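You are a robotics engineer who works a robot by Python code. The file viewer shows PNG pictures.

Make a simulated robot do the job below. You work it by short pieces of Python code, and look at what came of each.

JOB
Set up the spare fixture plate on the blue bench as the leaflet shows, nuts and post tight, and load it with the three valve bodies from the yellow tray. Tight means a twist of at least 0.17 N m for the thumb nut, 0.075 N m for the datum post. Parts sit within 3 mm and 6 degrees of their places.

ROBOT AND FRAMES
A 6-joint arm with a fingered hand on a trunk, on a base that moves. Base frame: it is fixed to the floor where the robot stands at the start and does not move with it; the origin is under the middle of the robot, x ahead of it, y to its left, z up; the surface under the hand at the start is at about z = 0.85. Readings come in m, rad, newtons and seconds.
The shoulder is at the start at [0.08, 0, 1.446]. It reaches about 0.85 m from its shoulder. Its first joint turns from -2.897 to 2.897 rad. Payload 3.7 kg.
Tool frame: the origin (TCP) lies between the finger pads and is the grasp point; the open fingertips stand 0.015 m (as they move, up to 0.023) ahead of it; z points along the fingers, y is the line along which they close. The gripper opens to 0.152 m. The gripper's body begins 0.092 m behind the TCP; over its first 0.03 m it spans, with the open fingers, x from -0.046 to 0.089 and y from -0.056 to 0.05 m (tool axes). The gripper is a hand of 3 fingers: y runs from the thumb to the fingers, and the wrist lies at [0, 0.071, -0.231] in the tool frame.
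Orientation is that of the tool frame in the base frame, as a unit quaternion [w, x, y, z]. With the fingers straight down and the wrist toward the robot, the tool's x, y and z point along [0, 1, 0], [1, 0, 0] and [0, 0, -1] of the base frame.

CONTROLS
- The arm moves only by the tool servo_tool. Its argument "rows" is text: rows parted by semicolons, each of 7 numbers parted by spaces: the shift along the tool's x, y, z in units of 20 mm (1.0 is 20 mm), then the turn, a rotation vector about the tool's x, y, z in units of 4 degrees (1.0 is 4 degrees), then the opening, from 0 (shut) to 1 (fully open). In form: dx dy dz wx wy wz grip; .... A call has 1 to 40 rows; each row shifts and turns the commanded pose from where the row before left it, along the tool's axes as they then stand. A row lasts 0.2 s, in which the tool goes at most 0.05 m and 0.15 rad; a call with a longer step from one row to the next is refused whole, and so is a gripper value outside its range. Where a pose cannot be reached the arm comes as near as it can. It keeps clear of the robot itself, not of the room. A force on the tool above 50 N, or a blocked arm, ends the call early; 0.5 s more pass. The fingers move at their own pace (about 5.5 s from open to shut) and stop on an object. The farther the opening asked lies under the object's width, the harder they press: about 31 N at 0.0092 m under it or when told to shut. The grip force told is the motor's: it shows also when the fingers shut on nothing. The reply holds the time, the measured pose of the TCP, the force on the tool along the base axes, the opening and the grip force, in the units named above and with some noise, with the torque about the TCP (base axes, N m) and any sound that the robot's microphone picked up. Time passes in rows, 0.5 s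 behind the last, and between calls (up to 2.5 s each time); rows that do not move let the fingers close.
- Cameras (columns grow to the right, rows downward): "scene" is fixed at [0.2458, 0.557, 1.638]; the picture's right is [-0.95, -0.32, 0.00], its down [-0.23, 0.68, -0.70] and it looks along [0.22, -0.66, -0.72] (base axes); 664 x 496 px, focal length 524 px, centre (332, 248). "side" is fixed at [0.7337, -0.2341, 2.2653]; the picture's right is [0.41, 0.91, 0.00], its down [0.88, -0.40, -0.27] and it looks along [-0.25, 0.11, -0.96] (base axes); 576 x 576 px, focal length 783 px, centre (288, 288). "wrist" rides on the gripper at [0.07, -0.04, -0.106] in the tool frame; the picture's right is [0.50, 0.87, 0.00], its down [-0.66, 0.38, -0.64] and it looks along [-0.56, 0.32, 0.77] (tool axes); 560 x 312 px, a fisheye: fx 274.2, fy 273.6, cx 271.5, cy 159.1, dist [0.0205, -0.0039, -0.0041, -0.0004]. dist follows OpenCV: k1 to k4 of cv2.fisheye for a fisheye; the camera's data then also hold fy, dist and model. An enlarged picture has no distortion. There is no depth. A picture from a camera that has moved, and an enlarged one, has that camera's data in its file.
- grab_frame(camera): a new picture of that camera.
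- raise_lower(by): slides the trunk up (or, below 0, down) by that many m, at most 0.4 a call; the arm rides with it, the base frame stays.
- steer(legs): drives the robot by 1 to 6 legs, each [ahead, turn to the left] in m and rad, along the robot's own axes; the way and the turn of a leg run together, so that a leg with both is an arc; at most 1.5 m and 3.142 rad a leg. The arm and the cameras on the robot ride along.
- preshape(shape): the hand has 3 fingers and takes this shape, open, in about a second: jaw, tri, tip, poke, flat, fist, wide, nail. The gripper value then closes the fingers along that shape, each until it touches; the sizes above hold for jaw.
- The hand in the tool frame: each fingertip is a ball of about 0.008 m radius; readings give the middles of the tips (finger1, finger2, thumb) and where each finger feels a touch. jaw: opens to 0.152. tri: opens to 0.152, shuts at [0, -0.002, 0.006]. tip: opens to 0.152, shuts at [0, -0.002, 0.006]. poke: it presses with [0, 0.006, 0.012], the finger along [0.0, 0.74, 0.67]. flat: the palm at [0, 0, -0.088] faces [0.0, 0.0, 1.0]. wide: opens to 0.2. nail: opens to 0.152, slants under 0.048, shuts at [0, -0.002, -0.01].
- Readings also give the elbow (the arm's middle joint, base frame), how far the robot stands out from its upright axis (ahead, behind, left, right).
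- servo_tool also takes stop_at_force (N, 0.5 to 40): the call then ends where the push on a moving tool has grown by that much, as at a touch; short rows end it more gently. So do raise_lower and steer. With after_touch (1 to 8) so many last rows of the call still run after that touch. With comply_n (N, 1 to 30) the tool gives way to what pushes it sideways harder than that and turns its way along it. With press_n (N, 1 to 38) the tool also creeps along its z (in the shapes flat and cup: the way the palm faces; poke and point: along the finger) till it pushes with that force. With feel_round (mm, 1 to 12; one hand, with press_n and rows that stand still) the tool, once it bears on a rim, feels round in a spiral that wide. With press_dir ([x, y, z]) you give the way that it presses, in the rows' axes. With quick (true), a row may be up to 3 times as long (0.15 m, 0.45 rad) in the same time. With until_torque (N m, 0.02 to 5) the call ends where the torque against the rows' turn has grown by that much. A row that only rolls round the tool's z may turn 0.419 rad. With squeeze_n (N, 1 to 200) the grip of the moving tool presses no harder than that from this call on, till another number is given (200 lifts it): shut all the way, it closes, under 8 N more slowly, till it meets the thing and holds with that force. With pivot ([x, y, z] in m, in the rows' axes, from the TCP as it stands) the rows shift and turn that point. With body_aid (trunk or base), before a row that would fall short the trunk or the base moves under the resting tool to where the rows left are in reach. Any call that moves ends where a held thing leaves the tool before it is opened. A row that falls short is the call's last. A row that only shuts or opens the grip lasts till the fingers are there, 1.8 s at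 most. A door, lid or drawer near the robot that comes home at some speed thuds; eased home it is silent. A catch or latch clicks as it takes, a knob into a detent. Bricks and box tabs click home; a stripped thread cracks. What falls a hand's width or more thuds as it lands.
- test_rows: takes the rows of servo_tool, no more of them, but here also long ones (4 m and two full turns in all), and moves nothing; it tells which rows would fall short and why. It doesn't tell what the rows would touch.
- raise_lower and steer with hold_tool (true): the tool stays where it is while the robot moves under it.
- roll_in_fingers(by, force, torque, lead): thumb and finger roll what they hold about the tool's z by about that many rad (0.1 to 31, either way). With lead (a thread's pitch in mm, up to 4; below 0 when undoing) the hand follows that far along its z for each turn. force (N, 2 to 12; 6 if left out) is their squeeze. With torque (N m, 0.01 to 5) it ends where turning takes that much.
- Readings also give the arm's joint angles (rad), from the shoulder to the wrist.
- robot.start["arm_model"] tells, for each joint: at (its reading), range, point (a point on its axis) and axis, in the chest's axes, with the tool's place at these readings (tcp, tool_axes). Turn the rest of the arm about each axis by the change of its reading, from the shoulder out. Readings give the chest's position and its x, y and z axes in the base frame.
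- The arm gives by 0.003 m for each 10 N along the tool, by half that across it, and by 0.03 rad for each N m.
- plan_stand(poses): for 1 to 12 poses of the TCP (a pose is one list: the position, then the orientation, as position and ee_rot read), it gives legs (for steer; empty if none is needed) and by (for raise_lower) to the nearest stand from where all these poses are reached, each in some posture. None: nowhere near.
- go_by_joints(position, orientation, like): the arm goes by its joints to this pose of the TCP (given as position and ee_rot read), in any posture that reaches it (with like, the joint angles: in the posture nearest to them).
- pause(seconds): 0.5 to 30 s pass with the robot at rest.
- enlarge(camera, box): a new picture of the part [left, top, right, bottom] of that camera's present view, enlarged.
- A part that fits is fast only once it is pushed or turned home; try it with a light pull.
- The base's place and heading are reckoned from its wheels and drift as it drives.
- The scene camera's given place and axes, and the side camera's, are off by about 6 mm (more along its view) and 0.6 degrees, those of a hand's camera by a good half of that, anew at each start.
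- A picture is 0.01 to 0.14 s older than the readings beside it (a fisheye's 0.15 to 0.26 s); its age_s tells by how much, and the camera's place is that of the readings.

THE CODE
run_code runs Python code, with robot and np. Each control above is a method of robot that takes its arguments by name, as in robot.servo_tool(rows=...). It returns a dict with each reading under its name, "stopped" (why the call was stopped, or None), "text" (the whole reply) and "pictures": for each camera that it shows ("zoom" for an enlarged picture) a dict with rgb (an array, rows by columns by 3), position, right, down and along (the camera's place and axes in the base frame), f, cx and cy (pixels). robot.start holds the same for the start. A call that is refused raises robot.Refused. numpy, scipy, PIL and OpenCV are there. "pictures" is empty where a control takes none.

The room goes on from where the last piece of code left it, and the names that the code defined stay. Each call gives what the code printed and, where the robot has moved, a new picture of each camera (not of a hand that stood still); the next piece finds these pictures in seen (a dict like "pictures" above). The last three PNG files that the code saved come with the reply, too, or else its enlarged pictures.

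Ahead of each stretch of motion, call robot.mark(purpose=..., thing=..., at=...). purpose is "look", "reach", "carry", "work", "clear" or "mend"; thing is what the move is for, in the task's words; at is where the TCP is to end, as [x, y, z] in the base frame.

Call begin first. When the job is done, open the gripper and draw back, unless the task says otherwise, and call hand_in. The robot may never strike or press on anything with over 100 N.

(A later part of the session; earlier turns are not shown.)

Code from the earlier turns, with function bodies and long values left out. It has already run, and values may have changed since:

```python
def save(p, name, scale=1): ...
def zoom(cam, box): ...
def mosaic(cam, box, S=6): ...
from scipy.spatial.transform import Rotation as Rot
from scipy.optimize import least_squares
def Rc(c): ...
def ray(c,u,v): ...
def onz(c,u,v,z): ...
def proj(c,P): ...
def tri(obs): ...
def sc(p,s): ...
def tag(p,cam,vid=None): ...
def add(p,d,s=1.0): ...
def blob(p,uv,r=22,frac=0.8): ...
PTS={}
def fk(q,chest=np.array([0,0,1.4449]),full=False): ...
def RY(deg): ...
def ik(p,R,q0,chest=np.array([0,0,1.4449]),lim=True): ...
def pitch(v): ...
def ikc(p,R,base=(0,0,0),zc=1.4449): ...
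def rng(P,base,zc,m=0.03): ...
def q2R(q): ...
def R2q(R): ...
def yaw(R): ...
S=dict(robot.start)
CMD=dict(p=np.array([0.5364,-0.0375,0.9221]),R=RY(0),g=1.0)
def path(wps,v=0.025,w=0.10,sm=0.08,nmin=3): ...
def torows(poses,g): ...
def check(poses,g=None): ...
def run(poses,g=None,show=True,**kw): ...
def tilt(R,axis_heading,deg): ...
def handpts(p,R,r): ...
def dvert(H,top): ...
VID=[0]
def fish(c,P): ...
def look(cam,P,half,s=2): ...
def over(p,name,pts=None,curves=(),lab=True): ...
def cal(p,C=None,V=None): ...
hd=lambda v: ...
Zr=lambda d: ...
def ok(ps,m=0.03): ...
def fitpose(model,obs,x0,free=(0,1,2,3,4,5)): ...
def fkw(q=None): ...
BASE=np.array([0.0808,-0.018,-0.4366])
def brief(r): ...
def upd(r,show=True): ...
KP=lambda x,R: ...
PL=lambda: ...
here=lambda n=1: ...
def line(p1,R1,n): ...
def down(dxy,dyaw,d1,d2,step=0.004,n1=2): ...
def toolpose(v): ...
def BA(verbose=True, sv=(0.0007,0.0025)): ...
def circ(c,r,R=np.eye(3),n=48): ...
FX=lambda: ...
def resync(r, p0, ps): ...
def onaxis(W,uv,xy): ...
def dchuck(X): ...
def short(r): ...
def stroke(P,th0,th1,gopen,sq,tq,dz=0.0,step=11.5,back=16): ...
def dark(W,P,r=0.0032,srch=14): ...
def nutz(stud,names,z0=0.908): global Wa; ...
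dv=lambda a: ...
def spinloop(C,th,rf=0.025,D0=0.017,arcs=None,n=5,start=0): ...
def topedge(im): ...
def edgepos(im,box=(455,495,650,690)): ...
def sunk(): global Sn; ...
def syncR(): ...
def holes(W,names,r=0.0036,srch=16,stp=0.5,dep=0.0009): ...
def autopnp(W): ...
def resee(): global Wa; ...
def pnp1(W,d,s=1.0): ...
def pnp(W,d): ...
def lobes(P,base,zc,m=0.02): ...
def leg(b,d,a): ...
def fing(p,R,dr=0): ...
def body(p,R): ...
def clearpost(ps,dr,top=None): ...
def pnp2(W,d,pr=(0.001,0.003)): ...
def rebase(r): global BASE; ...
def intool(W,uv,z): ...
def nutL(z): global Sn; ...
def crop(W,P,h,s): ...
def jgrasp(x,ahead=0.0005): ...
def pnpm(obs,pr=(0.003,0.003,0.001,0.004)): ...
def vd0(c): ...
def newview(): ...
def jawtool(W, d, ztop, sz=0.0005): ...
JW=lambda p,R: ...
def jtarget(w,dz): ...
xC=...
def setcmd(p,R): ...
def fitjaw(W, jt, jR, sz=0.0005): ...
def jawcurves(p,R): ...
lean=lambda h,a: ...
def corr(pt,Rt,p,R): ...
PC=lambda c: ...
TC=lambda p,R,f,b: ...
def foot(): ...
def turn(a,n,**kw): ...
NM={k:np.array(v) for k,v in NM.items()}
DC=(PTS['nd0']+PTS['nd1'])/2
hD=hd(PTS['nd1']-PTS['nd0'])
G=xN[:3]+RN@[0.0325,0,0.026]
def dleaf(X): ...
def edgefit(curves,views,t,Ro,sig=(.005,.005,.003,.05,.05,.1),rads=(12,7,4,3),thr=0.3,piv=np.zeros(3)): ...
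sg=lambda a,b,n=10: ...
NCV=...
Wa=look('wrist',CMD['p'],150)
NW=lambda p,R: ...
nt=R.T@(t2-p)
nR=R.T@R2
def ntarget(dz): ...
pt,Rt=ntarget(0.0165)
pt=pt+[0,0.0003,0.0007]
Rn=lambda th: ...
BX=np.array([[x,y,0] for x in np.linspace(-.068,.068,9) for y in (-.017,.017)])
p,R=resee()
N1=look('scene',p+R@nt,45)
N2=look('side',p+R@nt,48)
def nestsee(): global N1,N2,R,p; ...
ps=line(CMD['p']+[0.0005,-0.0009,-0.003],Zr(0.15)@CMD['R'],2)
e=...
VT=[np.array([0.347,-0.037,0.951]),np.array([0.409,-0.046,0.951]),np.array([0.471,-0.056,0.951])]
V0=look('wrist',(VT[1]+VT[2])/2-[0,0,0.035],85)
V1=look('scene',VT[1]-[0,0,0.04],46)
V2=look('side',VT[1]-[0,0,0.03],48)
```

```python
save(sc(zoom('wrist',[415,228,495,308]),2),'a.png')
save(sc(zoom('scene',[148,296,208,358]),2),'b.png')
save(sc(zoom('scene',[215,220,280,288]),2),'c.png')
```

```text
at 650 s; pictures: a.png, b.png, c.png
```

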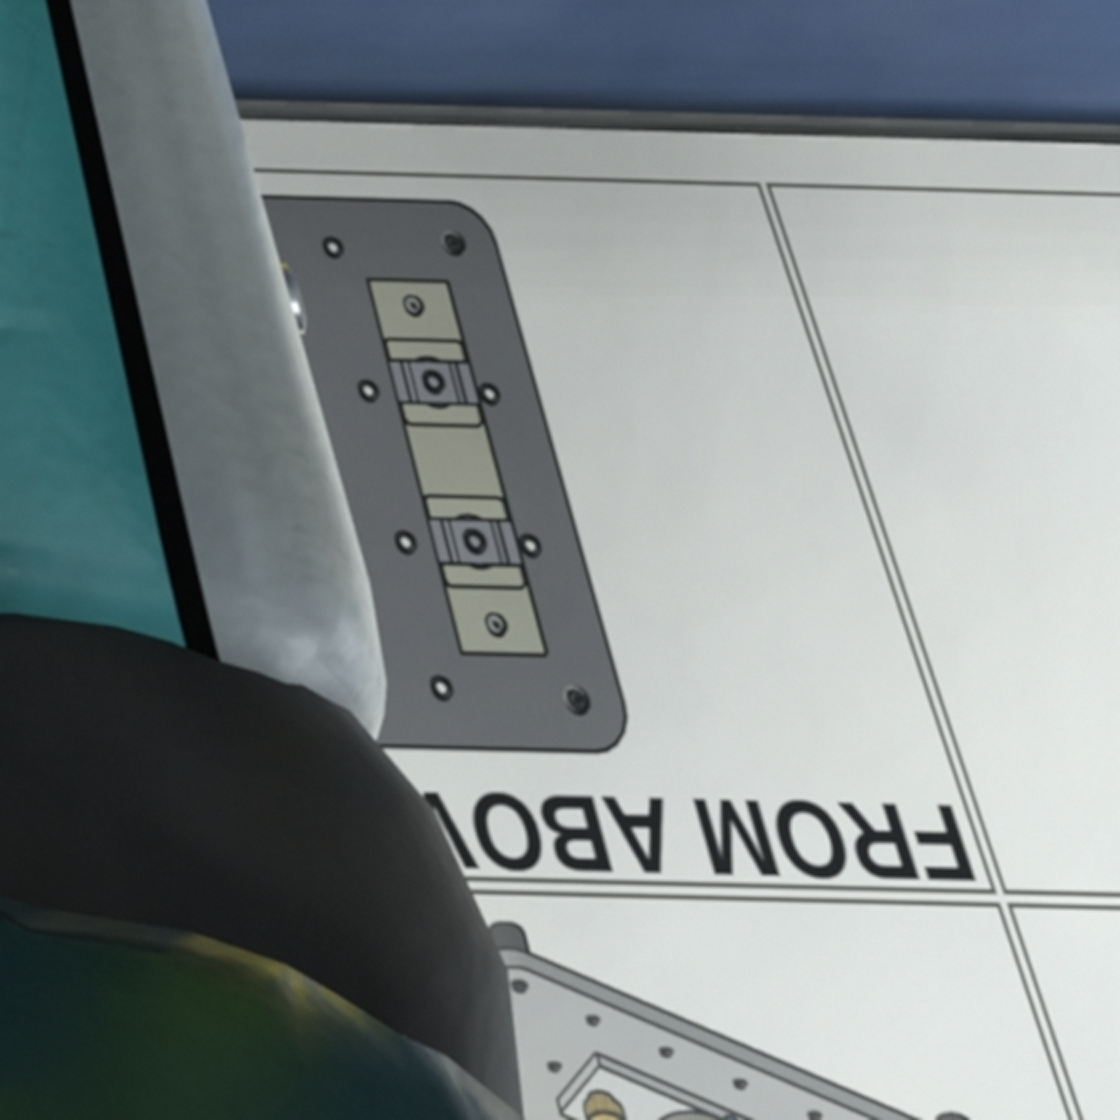

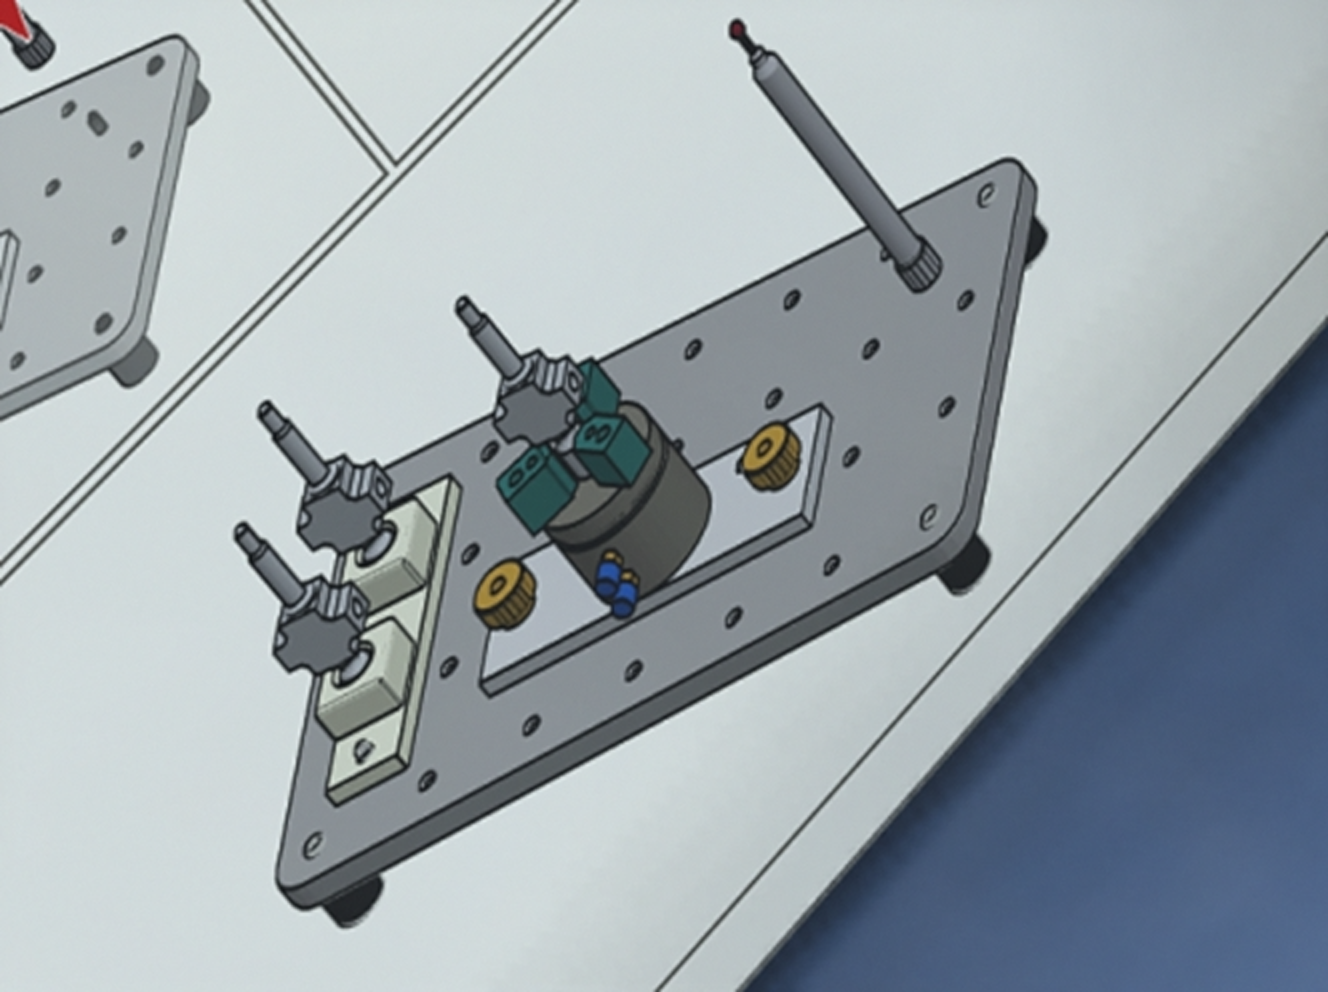

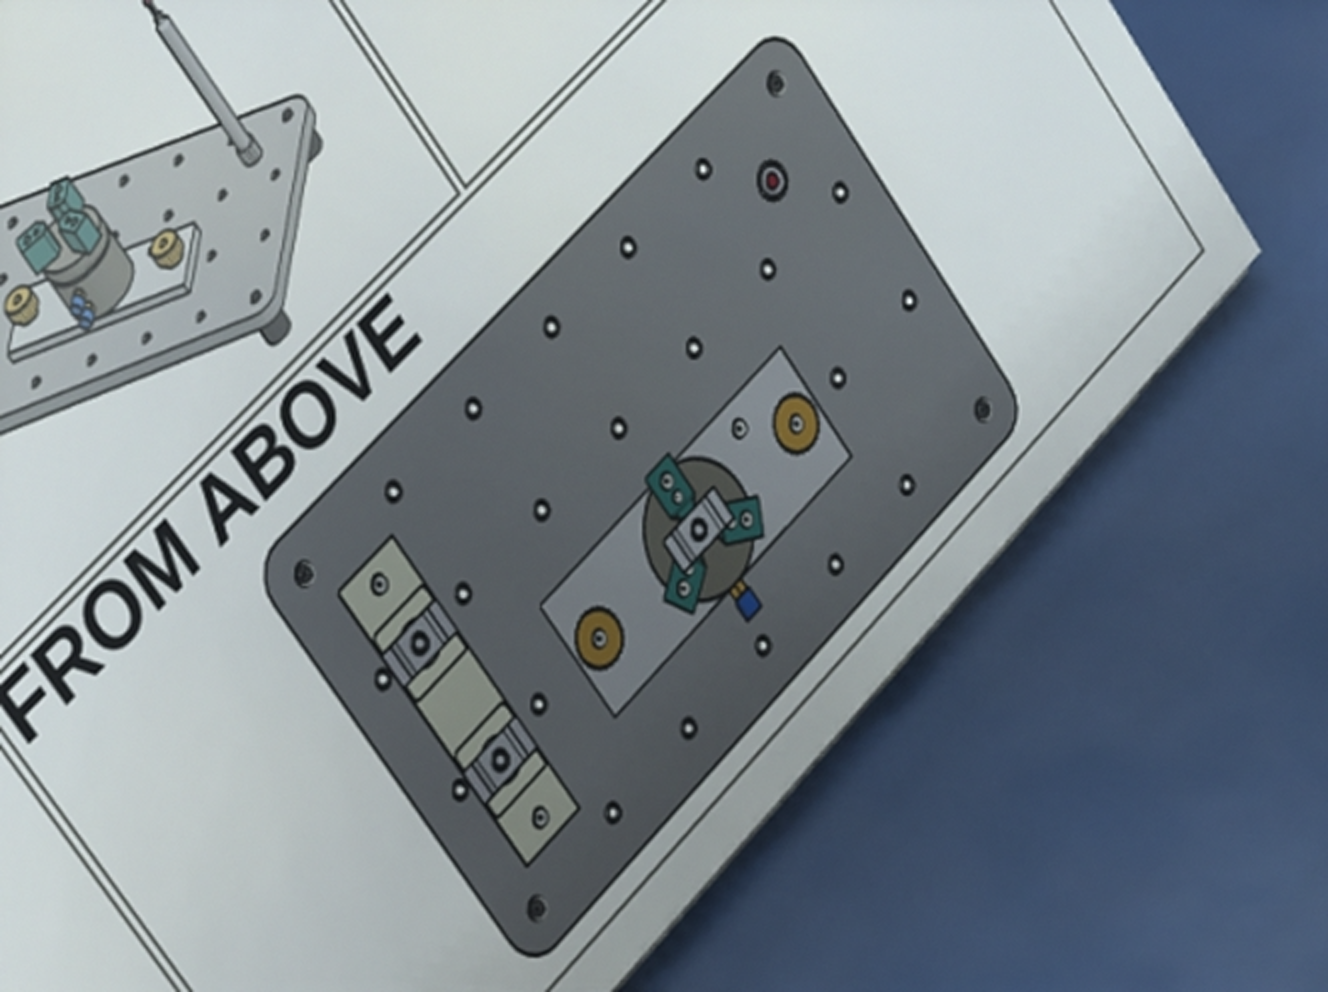

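```python
def vmodel(d):
    a,b,z1,z0,c,zt=d
    M=dict(T=[0,0,0],pa=[a,b,z1],pb=[a,-b,z1],ma=[-a,b,z1],mb=[-a,-b,z1],pa0=[a,b,z0],pb0=[a,-b,z0],ma0=[-a,b,z0],mb0=[-a,-b,z0],hp=[a,0,(z0+z1)/2],hm=[-a,0,(z0+z1)/2],ta=[c,b,zt],tb=[c,-b,zt],tc=[-c,b,zt],td=[-c,-b,zt])
    return {k:np.array(v,float) for k,v in M.items()}
OB=[[(V2,dict(T=(458,131),pa=(556,172),pb=(571,268),ma=(339,200),mb=(353,297),ta=(505,161),tb=(520,257),tc=(392,176),td=(406,271))),
  (V1,dict(T=(1035,467),pa=(1001,753),pb=(918,714),ma=(1106,620),hp=(958,752),pa0=(997,795),pb0=(917,754),ta=(1031,686),tb=(950,646),tc=(1085,617))),(V0,dict(hm=(984,277)))],
 [(V2,dict(T=(573,523),pa=(660,537),pb=(688,633),ma=(443,594),mb=(471,689),ta=(610,537),tb=(637,631),tc=(497,567),td=(525,661))),
  (V1,dict(T=(683,335),pa=(674,620),pb=(590,589),ma=(759,482),hp=(630,625),pa0=(673,661),pb0=(589,629),ta=(697,550),tb=(612,519),tc=(742,479))),(V0,dict(hm=(679,741)))],
 [(V2,dict(T=(692,925),pa=(763,912),pb=(804,1005),ma=(554,1000),mb=(596,1093),tb=(757,1015),tc=(607,967),td=(649,1060))),
  (V1,dict(T=(346,209),pa=(361,490),pb=(274,466),ma=(425,349),hp=(317,499),pa0=(361,533),pb0=(275,508),ta=(377,419),tb=(290,397),tc=(411,348))),(V0,dict(hm=(536,959),T=(777,1091)))]]
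OC=[[(cal({k:x for k,x in W.items() if k!='rgb'}),d) for W,d in o] for o in OB]
RRx=lambda x:Rot.from_rotvec([x[4],x[5],0],degrees=True).as_matrix()@Zr(x[3])
def f(y):
    M=vmodel(y[:6]); return np.concatenate([proj(c,x[:3]+RRx(x)@M[n])[0]-uv for x,o in zip(y[6:].reshape(3,6),OC) for c,d in o for n,uv in d.items()])
y0=np.r_[0.0175,0.008,-0.05,-0.062,0.009,-0.044,np.concatenate([np.r_[v,80,0,0] for v in VT])]
s=least_squares(f,y0,x_scale=[.001]*6+[.001,.001,.001,1,1,1]*3,loss='soft_l1',f_scale=1.5); VM=vmodel(s.x[:6]); VP=s.x[6:].reshape(3,6); print(s.x[:6]); print(VP); print(np.round(s.fun))
V3=look('scene',VT[1]-[0,0,0.055],22); print(tri([(V1,(1002,777)),(V2,(452,292))]) if False else '')
def vcurves(t,Rv,zb=-0.096):
    L=[[VM[k] for k in ks] for ks in (('pa','pb','pb0','pa0','pa'),('ma','mb','mb0','ma0','ma'),('ta','tb','td','tc','ta'))]+[circ(np.array([0,0,z]),r_) for z,r_ in ((0,0.0028),(-0.012,0.0045),(zb,0.007))]
    return [t+np.array(M)@Rv.T for M in L]
over(V3,'a.png',{},vcurves(VP[1][:3],RRx(VP[1]))+[circ(np.r_[VP[1][:2],0.872],0.0105)])
save(sc(zoom('scene',[226,186,250,210]),2),'b.png')
```

```text
[ 0.0169  0.0078 -0.05   -0.0609  0.0087 -0.041 ]
[[ 0.3471 -0.0381  0.9506 73.7088  0.0754  0.4002]
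 [ 0.4085 -0.0477  0.9504 81.3629  0.0965  0.2849]
 [ 0.4699 -0.0572  0.9505 89.3072 -0.0217  0.1925]]
[ 1.  0.  1. -2.  1. -2. -2. -1. -2. -1. -0. -2. -0. -1. -1. -2. -0.  0. -2.  0. -0.  0.  2. -3. -1.  1.  0.  1. -0. -0. -1. -2. -1.  0. -1. -2. -1.  1. -3.
  1.  0.  0. -1. -1. -0. -1. -0.  0.  0.  1. -2. -3.  0. -0. -0. -3. -0. -0. -1.  0. -1. -1. -0. -2. -0.  1.  1. -1. -1.  0. -0. -0. -1.  1.  0. -0. -2.  2.
 -1. -1. -0. -0. -2. -0.  0.  0. -0.  0.  0.  1. -1. -2. -1. -2. -0. -1. -1. -0. -2. -1.  0.  1.  0.  1.  0. -0. -1. -2.  1.  0. -2.  1. -0.  1. -2.  0.  0.
 -1.  0. -0.]
at 650 s; pictures: a.png, b.png
```

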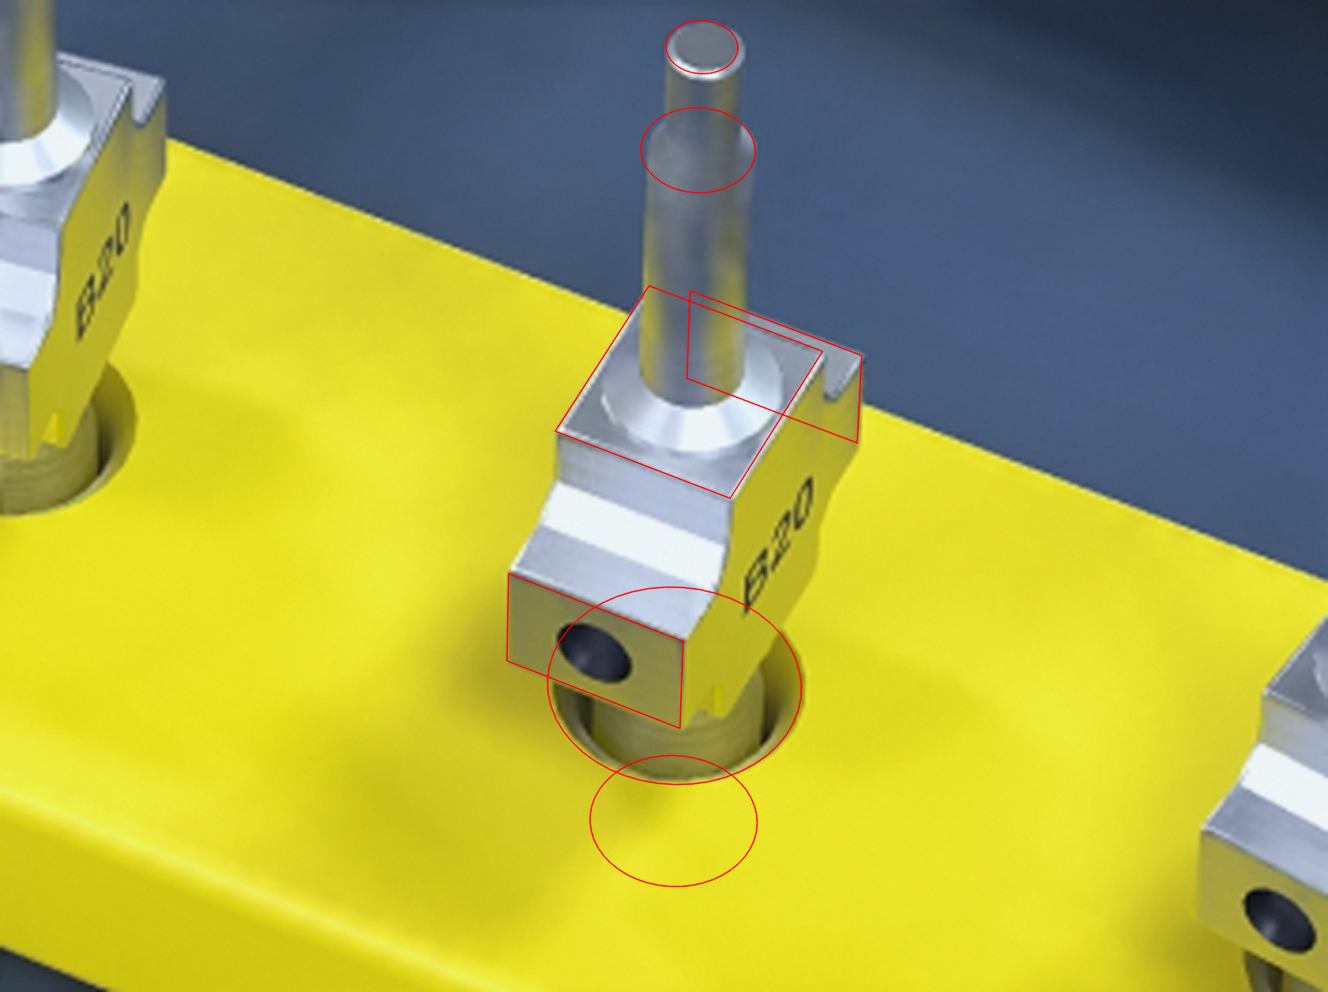

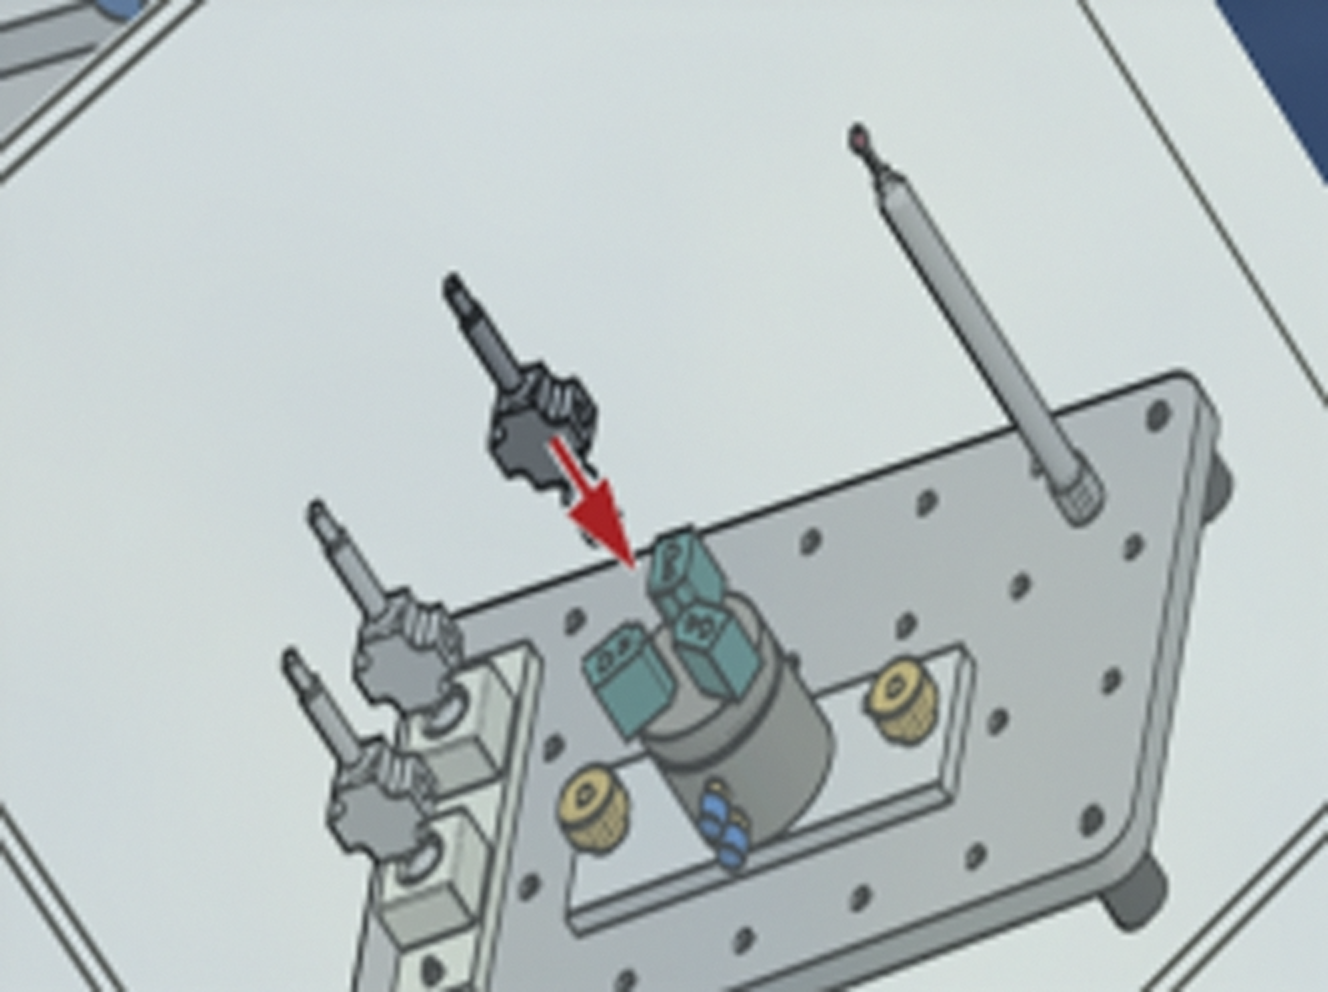

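```python
BO=[np.r_[DC[:2],0]+Zr(hD)@[s_,0,0] for s_ in (-0.029,0.029)]
for n,c in [('v1',VP[0]),('v2',VP[1]),('v3',VP[2])]: print(n,[(z,rng(np.r_[c[:2],z],BASE,1.4784,0.02)) for z in (0.9325,0.96,0.975,0.99)])
for n,c in [('near',BO[0]),('far',BO[1]),('mid',(0.39,-0.12))]: print(n,[(z,rng(np.r_[c[:2],z],BASE,1.4784,0.02)) for z in (0.94,0.968,0.99,1.015,1.03)])
print('chuck',[(z,rng(np.r_[xC[:2],z],BASE,1.4784,0.02)) for z in (1.0125,1.04,1.06,1.08)])
for P in [(0.52,-0.1,0.98),(0.53,-0.2,1.0),(0.48,-0.3,1.04),(0.42,-0.325,1.05)]: print(P,rng(P,BASE,1.4784,0.02))
print(S['elbow'])
```

```text
v1 [(0.9325, (96, 180)), (0.96, (104, 180)), (0.975, (108, 180)), (0.99, (112, 180))]
v2 [(0.9325, (88, 176)), (0.96, (96, 176)), (0.975, (100, 174)), (0.99, (104, 174))]
v3 [(0.9325, (82, 172)), (0.96, (90, 172)), (0.975, (94, 172)), (0.99, (98, 172))]
near [(0.94, (55, 141)), (0.968, (63, 141)), (0.99, (69, 139)), (1.015, (75, 139)), (1.03, (79, 139))]
far [(0.94, (55, 145)), (0.968, (63, 143)), (0.99, (69, 143)), (1.015, (75, 143)), (1.03, (79, 141))]
mid [(0.94, (74, 158)), (0.968, (80, 158)), (0.99, (86, 156)), (1.015, (94, 156)), (1.03, (98, 156))]
chuck [(1.0125, (47, 117)), (1.04, (55, 115)), (1.06, (61, 115)), (1.08, (67, 115))]
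(0.52, -0.1, 0.98) (83, 165)
(0.53, -0.2, 1.0) (68, 150)
(0.48, -0.3, 1.04) (62, 132)
(0.42, -0.325, 1.05) (59, 123)
[0.243, -0.0772, 1.144]
at 650 s; pictures: none, as the robot has not moved
```

```python
def reachv(i,th,wps,g0,others):
    global G,Wa,p,R
    G=VP[i][:3]-[0,0,0.018]; Gc=G+[0,-0.001,-0.0005]
    ps=path(wps+[(np.r_[Gc[:2],0.99],th),(np.r_[Gc[:2],0.96],th),(Gc,th)],v=0.022,w=0.1,sm=0.05); ps+=ps[-1:]; ok(ps,0.012)
    cl=[min(dvert(fing(p_,R_,0.001),t)-0.015 for p_,R_ in ps) for t in [VP[i][:3]]+others]; print(len(ps),'clear',np.round(cl,4)); assert min(cl)>0.006
    robot.mark(purpose='reach',thing='valve body',at=list(G))
    r=run(ps,[g0]*5+[0.22]*(len(ps)-9)+[0.2,0.17,0.15,0.15])
    newview(); Wa=look('wrist',G,70); p,R=toolpose(VID[0]); over(Wa,'a.png',{k:VP[i][:3]+RRx(VP[i])@VM[k] for k in VM})
p0=CMD['p'].copy()
wps=[(p0+[0,0,0.015],Zr(2)@CMD['R']),(p0+[-0.003,0.003,0.04],64),((0.38,-0.12,0.99),97)]
ps=path(wps+[(np.r_[VP[0][:2],0.99],115),(np.r_[VP[0][:2],0.9325],115)],v=0.022,w=0.1,sm=0.05); ok(ps,0.014); print([min(dvert(fing(p_,R_,0.001),t[:3])-0.015 for p_,R_ in ps) for t in VP])
robot.mark(purpose='clear',thing='nest',at=list(p0+[0,0,0.04]))
r=run(here(1),0.3,show=False); print(short(r),np.round((np.array(r['position'])-CMD['p'])*1000,1))
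reachv(0,115,wps,0.3,[VP[1][:3]])
N2=look('side',np.r_[DC[:2],0.89],48); N1=look('scene',np.r_[DC[:2],0.89],45)
C=[np.r_[DC[:2],0.8825]+M@Zr(hD).T for M in NCV.values()]; over(N1,'b.png',{},C); over(N2,'c.png',{},C)
```

```text
[np.float64(0.008999999999999994), np.float64(0.03135210079725033), np.float64(0.06632682386495173)]
F[-0.4, 0.2, -0.5] Tz 0.03 w 0.0476 gf 0.0 yaw 51.1 z 0.9079 t 651.2 [] [ 1.4  0.6 -0.4]
20 clear [0.0082 0.0315]
{'t': 655.7, 'position': [0.3481, -0.0393, 0.9311], 'wrist_force': [1.1, 0.3, -0.1], 'torque': [-0.01, 0.02, -0.02], 'grip_width': 0.0238, 'grip_force': 0.0, 'fingertips': [[0.0157, 0.0099, 0.0055], [-0.0161, 0.0086, 0.0048], [-0.0005, -0.02, 0.0058]]}
>> yaw 114.93 z [-0.0004  0.002 ] | cmd [ 0.3471 -0.0391  0.9321] 115.00 | err mm [ 1.  -0.2 -1. ] fk [ 1.7 -0.  -0.5] chest z 1.4784
T (564,756) pa (743,462) pb (564,511) ma (608,90) mb (407,153) pa0 (739,389) pb0 (568,436) ma0 (611,27) mb0 (420,88) hp (653,449) hm (511,89) ta (717,445) tb (524,497) tc (644,250) td (440,310)
at 656 s; pictures: scene, wrist, side, a.png, b.png, c.png
```

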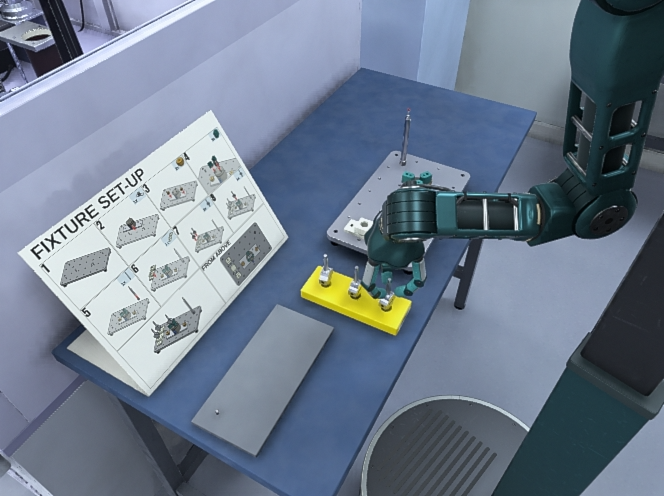

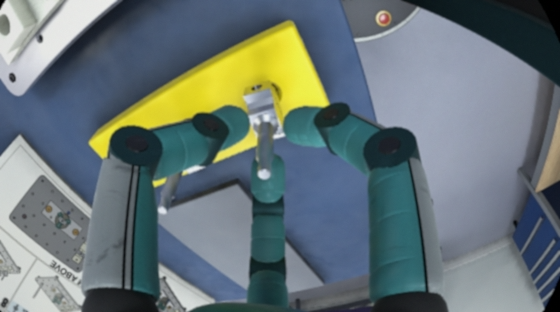

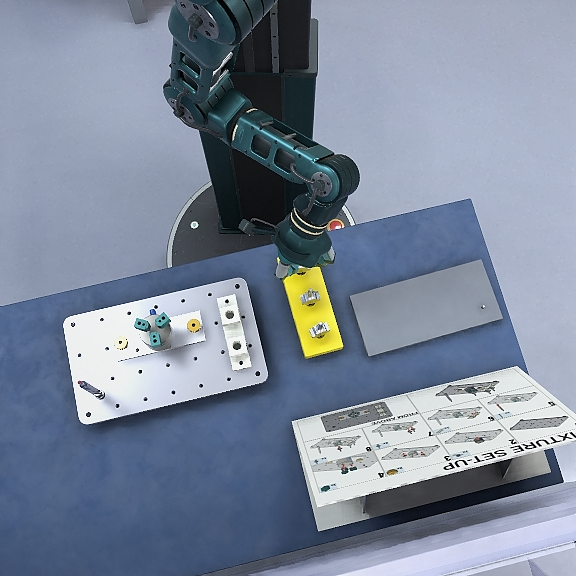

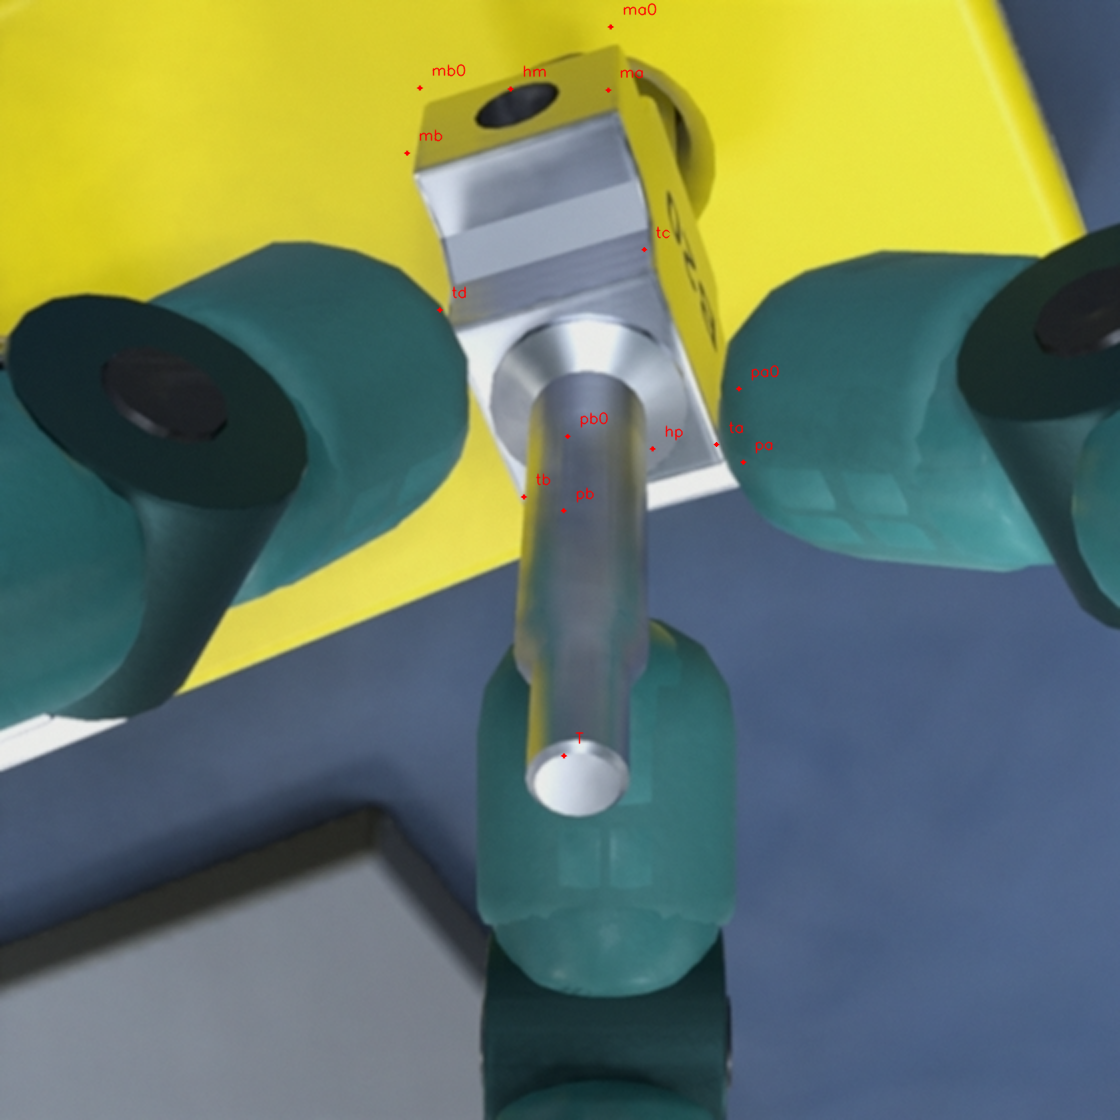

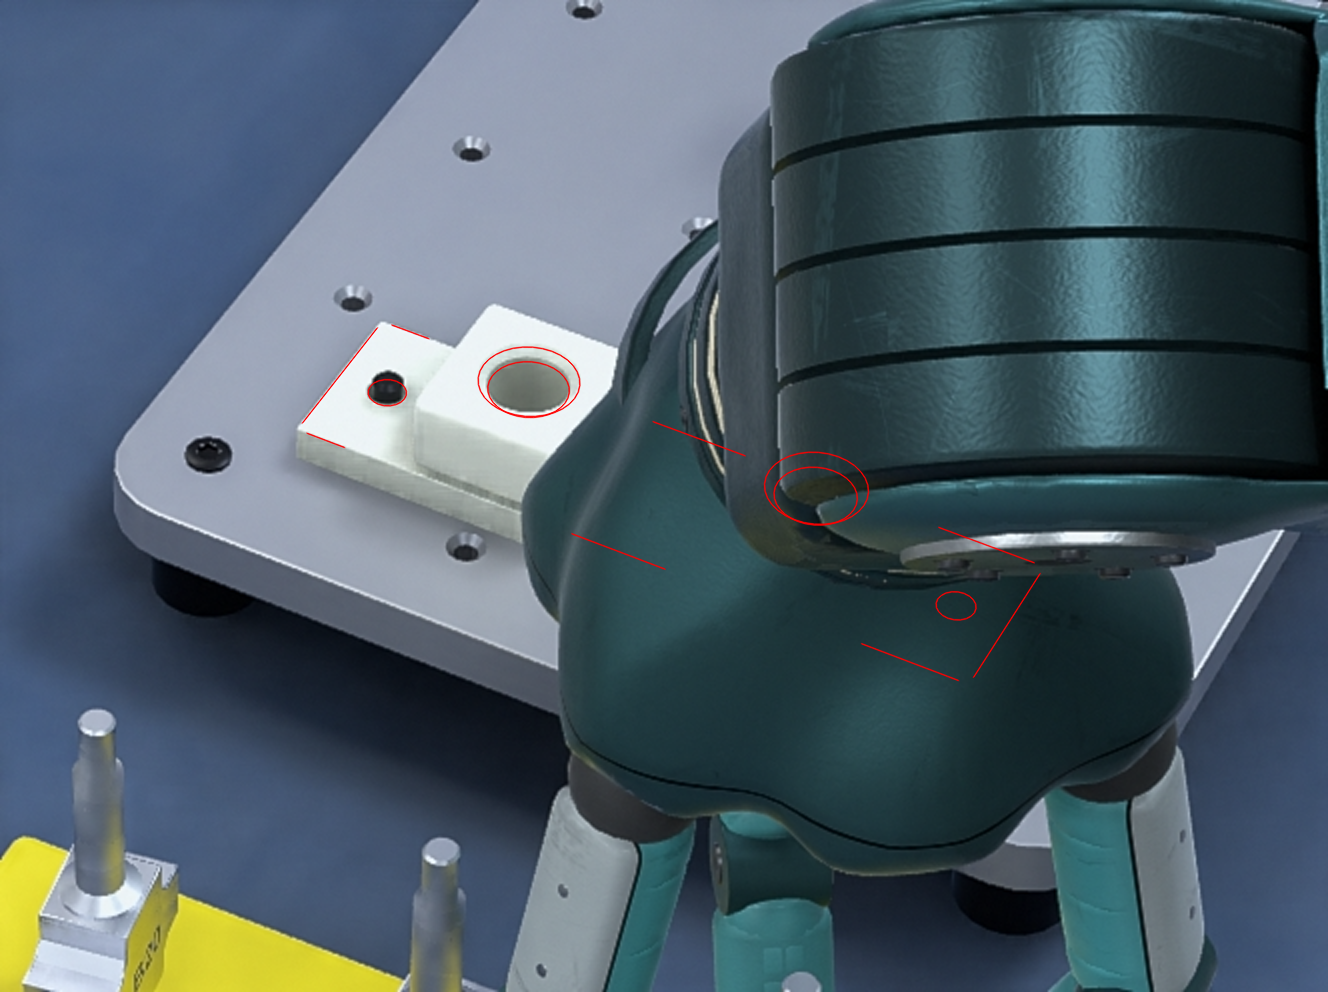

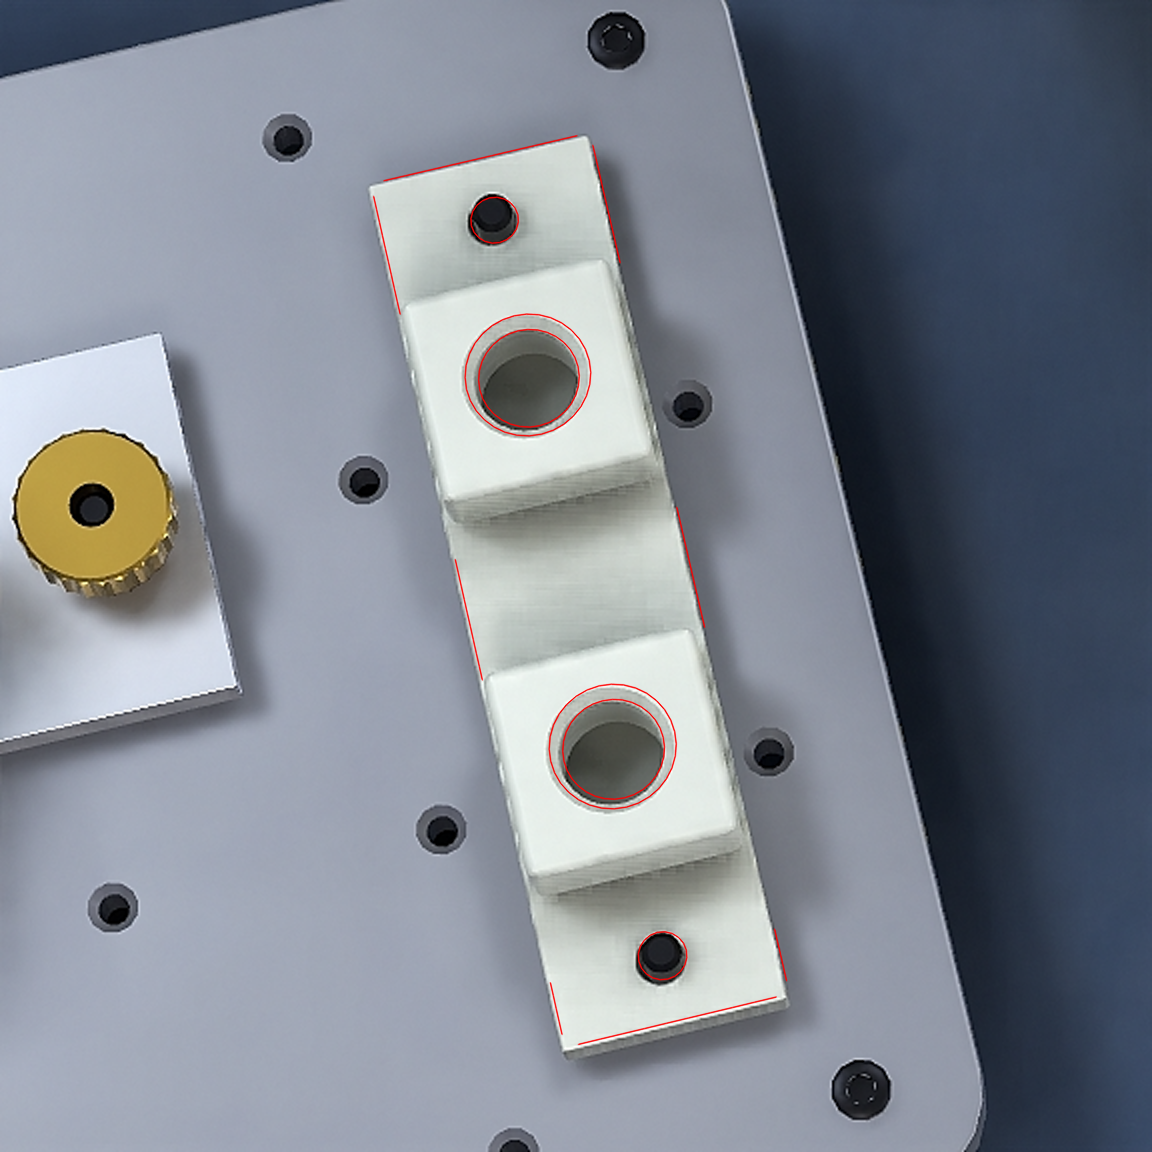

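```python
def gripv(i,d):
    global p,R,Wa,vt,vR
    for k in VM: PTS['V'+k]=VP[i][:3]+Zr(VP[i][3])@VM[k]
    p,R=pnpm([(Wa,{'V'+k:u for k,u in d.items()})],pr=(0.003,0.003,0.002,0.003)); e=G-p; print('off',e); assert np.abs(e).max()<0.004
    q=CMD['p']+e; r=run([(q,CMD['R'])]*4,[0.15,0,0,0],squeeze_n=12); 
    vt=R.T@(VP[i][:3]-G); vR=R.T@Zr(VP[i][3])
    newview(); Wa=look('wrist',G,70); p,R=toolpose(VID[0]); over(Wa,'a.png',VW_(p,R))
VW_=lambda p,R:{k:p+R@(vt+vR@VM[k]) for k in VM}
gripv(0,dict(T=(578,783),hm=(517,105),ma=(616,108),mb=(414,171),ma0=(619,44),mb0=(427,104),tc=(652,272),td=(451,331),ta=(724,463)))
```

```text
res [-0.2 -0.1  0.9  1.8  0.9  0.6  0.5  0.8 -1.  -0.1 -0.8  1.1  1.6 -2.8 -3.1 -1.3  1.3  0.1] tool [ 0.346  -0.0378  0.9307] [0.0035 0.0046] 115.2 vs cmd [-1.1  1.3 -1.4] vs reading [-2.1  1.5 -0.4]
off [ 0.0011 -0.0003  0.0019]
{'t': 657.4, 'position': [0.3497, -0.0392, 0.9334], 'wrist_force': [-0.2, 0.1, 0.1], 'mean force': [-0.05, -0.32, 0.32], 'torque': [0.01, -0.01, 0.04], 'grip_width': 0.0041, 'grip_force': 12.0, 'fingertips': [[0.0091, 0.0052, 0.0053], [-0.0089, 0.0047, 0.0054], [0.0001, -0.0075, 0.0053]], 'touch': [[0.0038, 0.0035, 0.0055], [-0.0031, 0.0033, 0.0063], [0.0001, -0.0018, 0.0054]]}
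>> yaw 114.93 z [-0.0004  0.002 ] | cmd [ 0.3482 -0.0394  0.934 ] 115.00 | err mm [ 1.5  0.2 -0.6] fk [ 2.2 -0.3 -0.7] chest z 1.4784
T (563,765) pa (730,471) pb (550,519) ma (599,101) mb (397,164) pa0 (724,397) pb0 (553,445) ma0 (599,37) mb0 (408,98) hp (639,457) hm (500,99) ta (705,453) tb (513,506) tc (635,260) td (431,320)
at 657 s; pictures: scene, wrist, side, a.png
```

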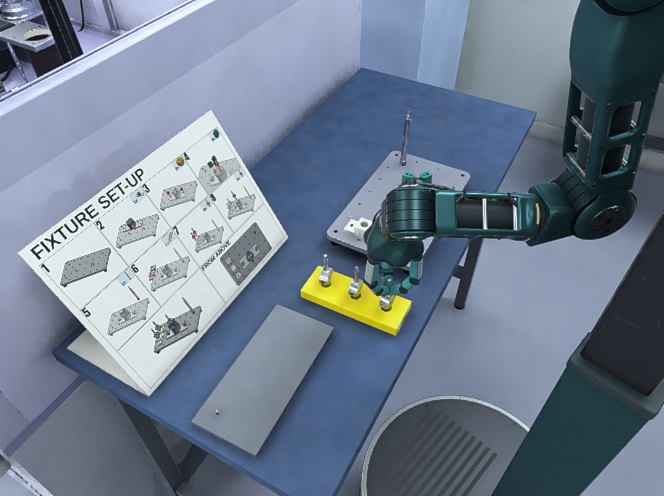

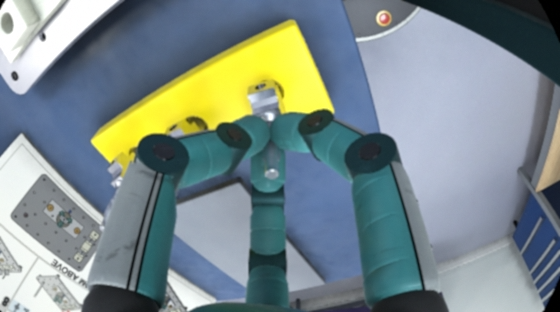

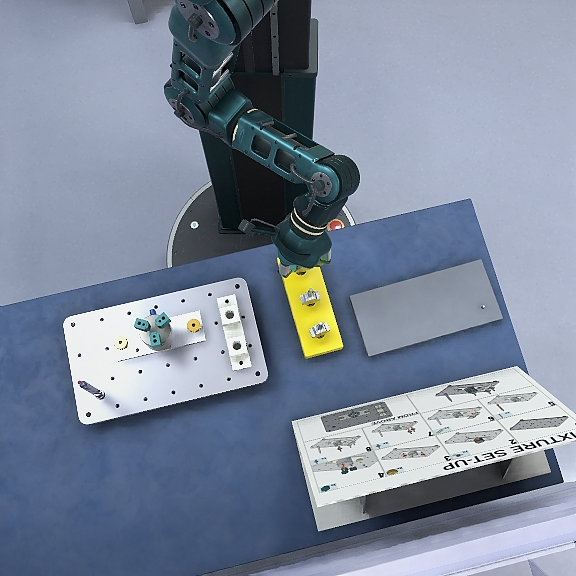

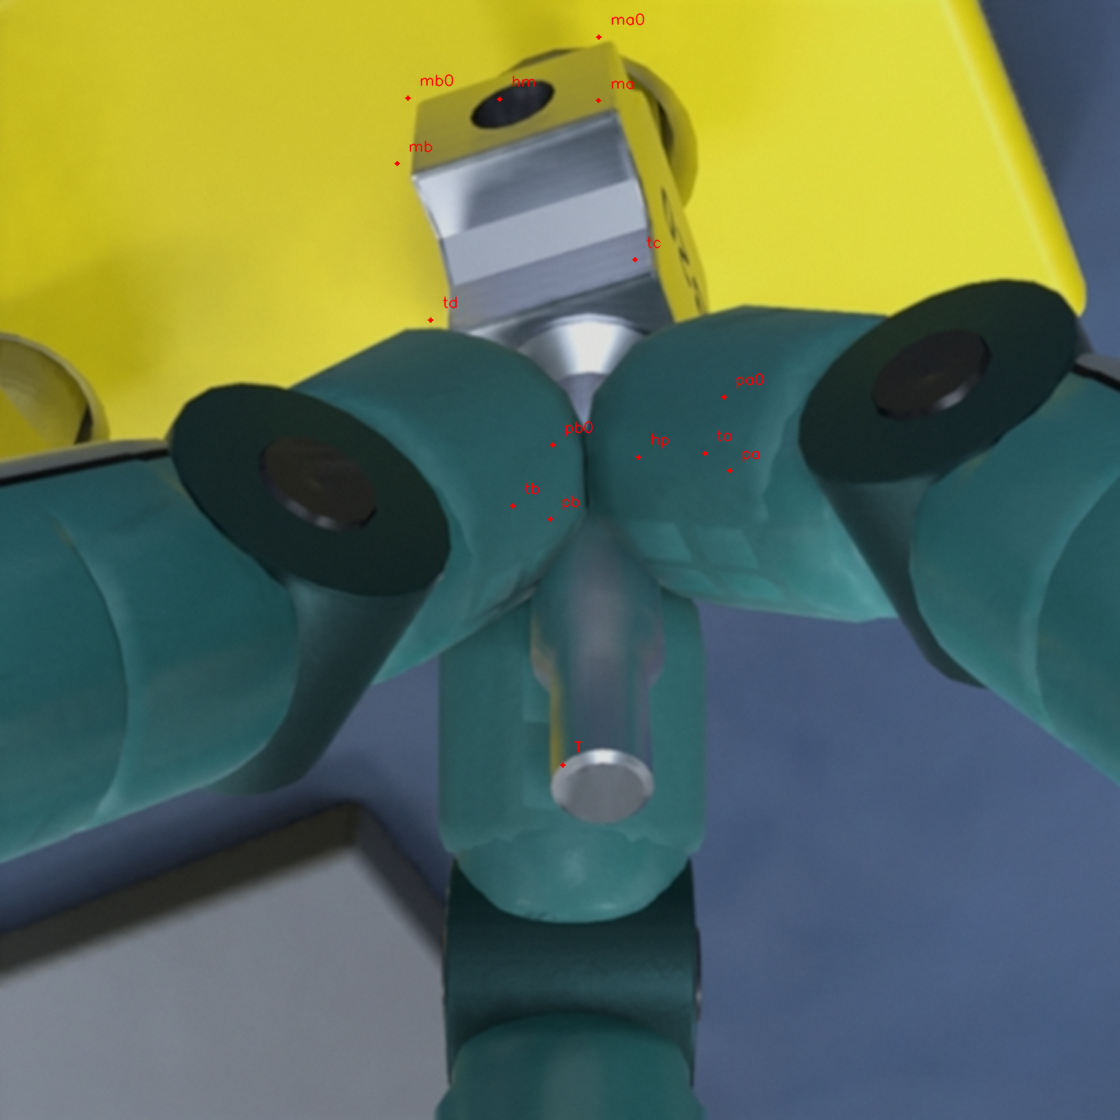

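```python
def vfit(obs):
    global vt,vR
    Rw=R@vR; x_,R2=fitpose(VM,obs,np.r_[p+R@vt,hd(Rw[:,0]),0,0]); vt=R.T@(x_[:3]-p); vR=R.T@R2; print('in tool',vt,vR[:,2],'bottom',x_[:3]+R2@[0,0,-VL])
VL=0.097
vfit([(Wa,dict(T=(602,791),hm=(513,104),ma=(615,108),mb=(410,174),ma0=(611,41),mb0=(418,103),tc=(655,274),td=(450,335)))])
def vtarget(c,zb):
    Rt=Zr(79.45)@vR.T; return np.r_[c[:2],zb+VL]-Rt@vt,Rt
p0=CMD['p'].copy(); sh=-CMD['R'][:,1]*0.0015
robot.mark(purpose='carry',thing='valve body',at=list(vtarget(BO[1],0.8905)[0]))
r=run(ok([(p0+sh+[0,0,dz],CMD['R']) for dz in (0.002,0.006,0.011,0.016,0.021,0.026,0.031,0.031)],0.012),stop_at_force=4); resync(r,None,None)
newview(); Wa=look('wrist',CMD['p'],70); p,R=toolpose(VID[0]); over(Wa,'a.png',VW_(p,R))
V1=look('scene',p-[0,0,0.04],30); over(V1,'b.png',VW_(p,R),vcurves(p+R@vt,R@vR,-VL)[-1:])
```

```text
pose [ 0.3463 -0.0353  0.9514 73.7335 -2.0253  0.0234] res [ 0.2  1.  -0.1  2.1 -0.1  0.6  1.5 -0.4 -0.1 -0.1  0.2  0.8 -0.2 -3.8 -1.3 -2.5]
in tool [ 0.0001  0.0026 -0.0191] [-0.0151  0.0348 -0.9993] bottom [ 0.3462 -0.0387  0.8544]
{'t': 659.4, 'position': [0.3506, -0.0397, 0.9636], 'wrist_force': [0.6, 0.6, -1.2], 'torque': [-0.02, 0.01, 0.0], 'grip_width': 0.0031, 'grip_force': 12.3, 'fingertips': [[0.0091, 0.0052, 0.0053], [-0.0089, 0.0047, 0.0054], [-0.0002, -0.008, 0.0057]], 'touch': [[0.0042, 0.0029, 0.0053], [-0.0038, 0.0034, 0.0056], [0.0001, -0.0019, 0.0062]]}
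>> yaw 114.93 z [-0.0004  0.002 ] | cmd [ 0.3488 -0.0407  0.965 ] 115.00 | err mm [ 1.8  1.  -1.4] fk [ 2.4 -0.2 -1. ] chest z 1.4784
T (635,792) pa (778,473) pb (598,523) ma (648,109) mb (445,174) pa0 (769,396) pb0 (597,446) ma0 (644,41) mb0 (451,104) hp (685,459) hm (546,106) ta (757,460) tb (564,515) tc (688,270) td (482,332) 
T (727,148) pa (675,593) pb (548,527) ma (840,383) mb (714,319) pa0 (669,657) pb0 (542,590) ma0 (832,448) mb0 (707,384) hp (608,592) hm (773,384) ta (722,488) tb (594,422) tc (807,380) td (679,316)
at 659 s; pictures: scene, wrist, side, a.png, b.png
```

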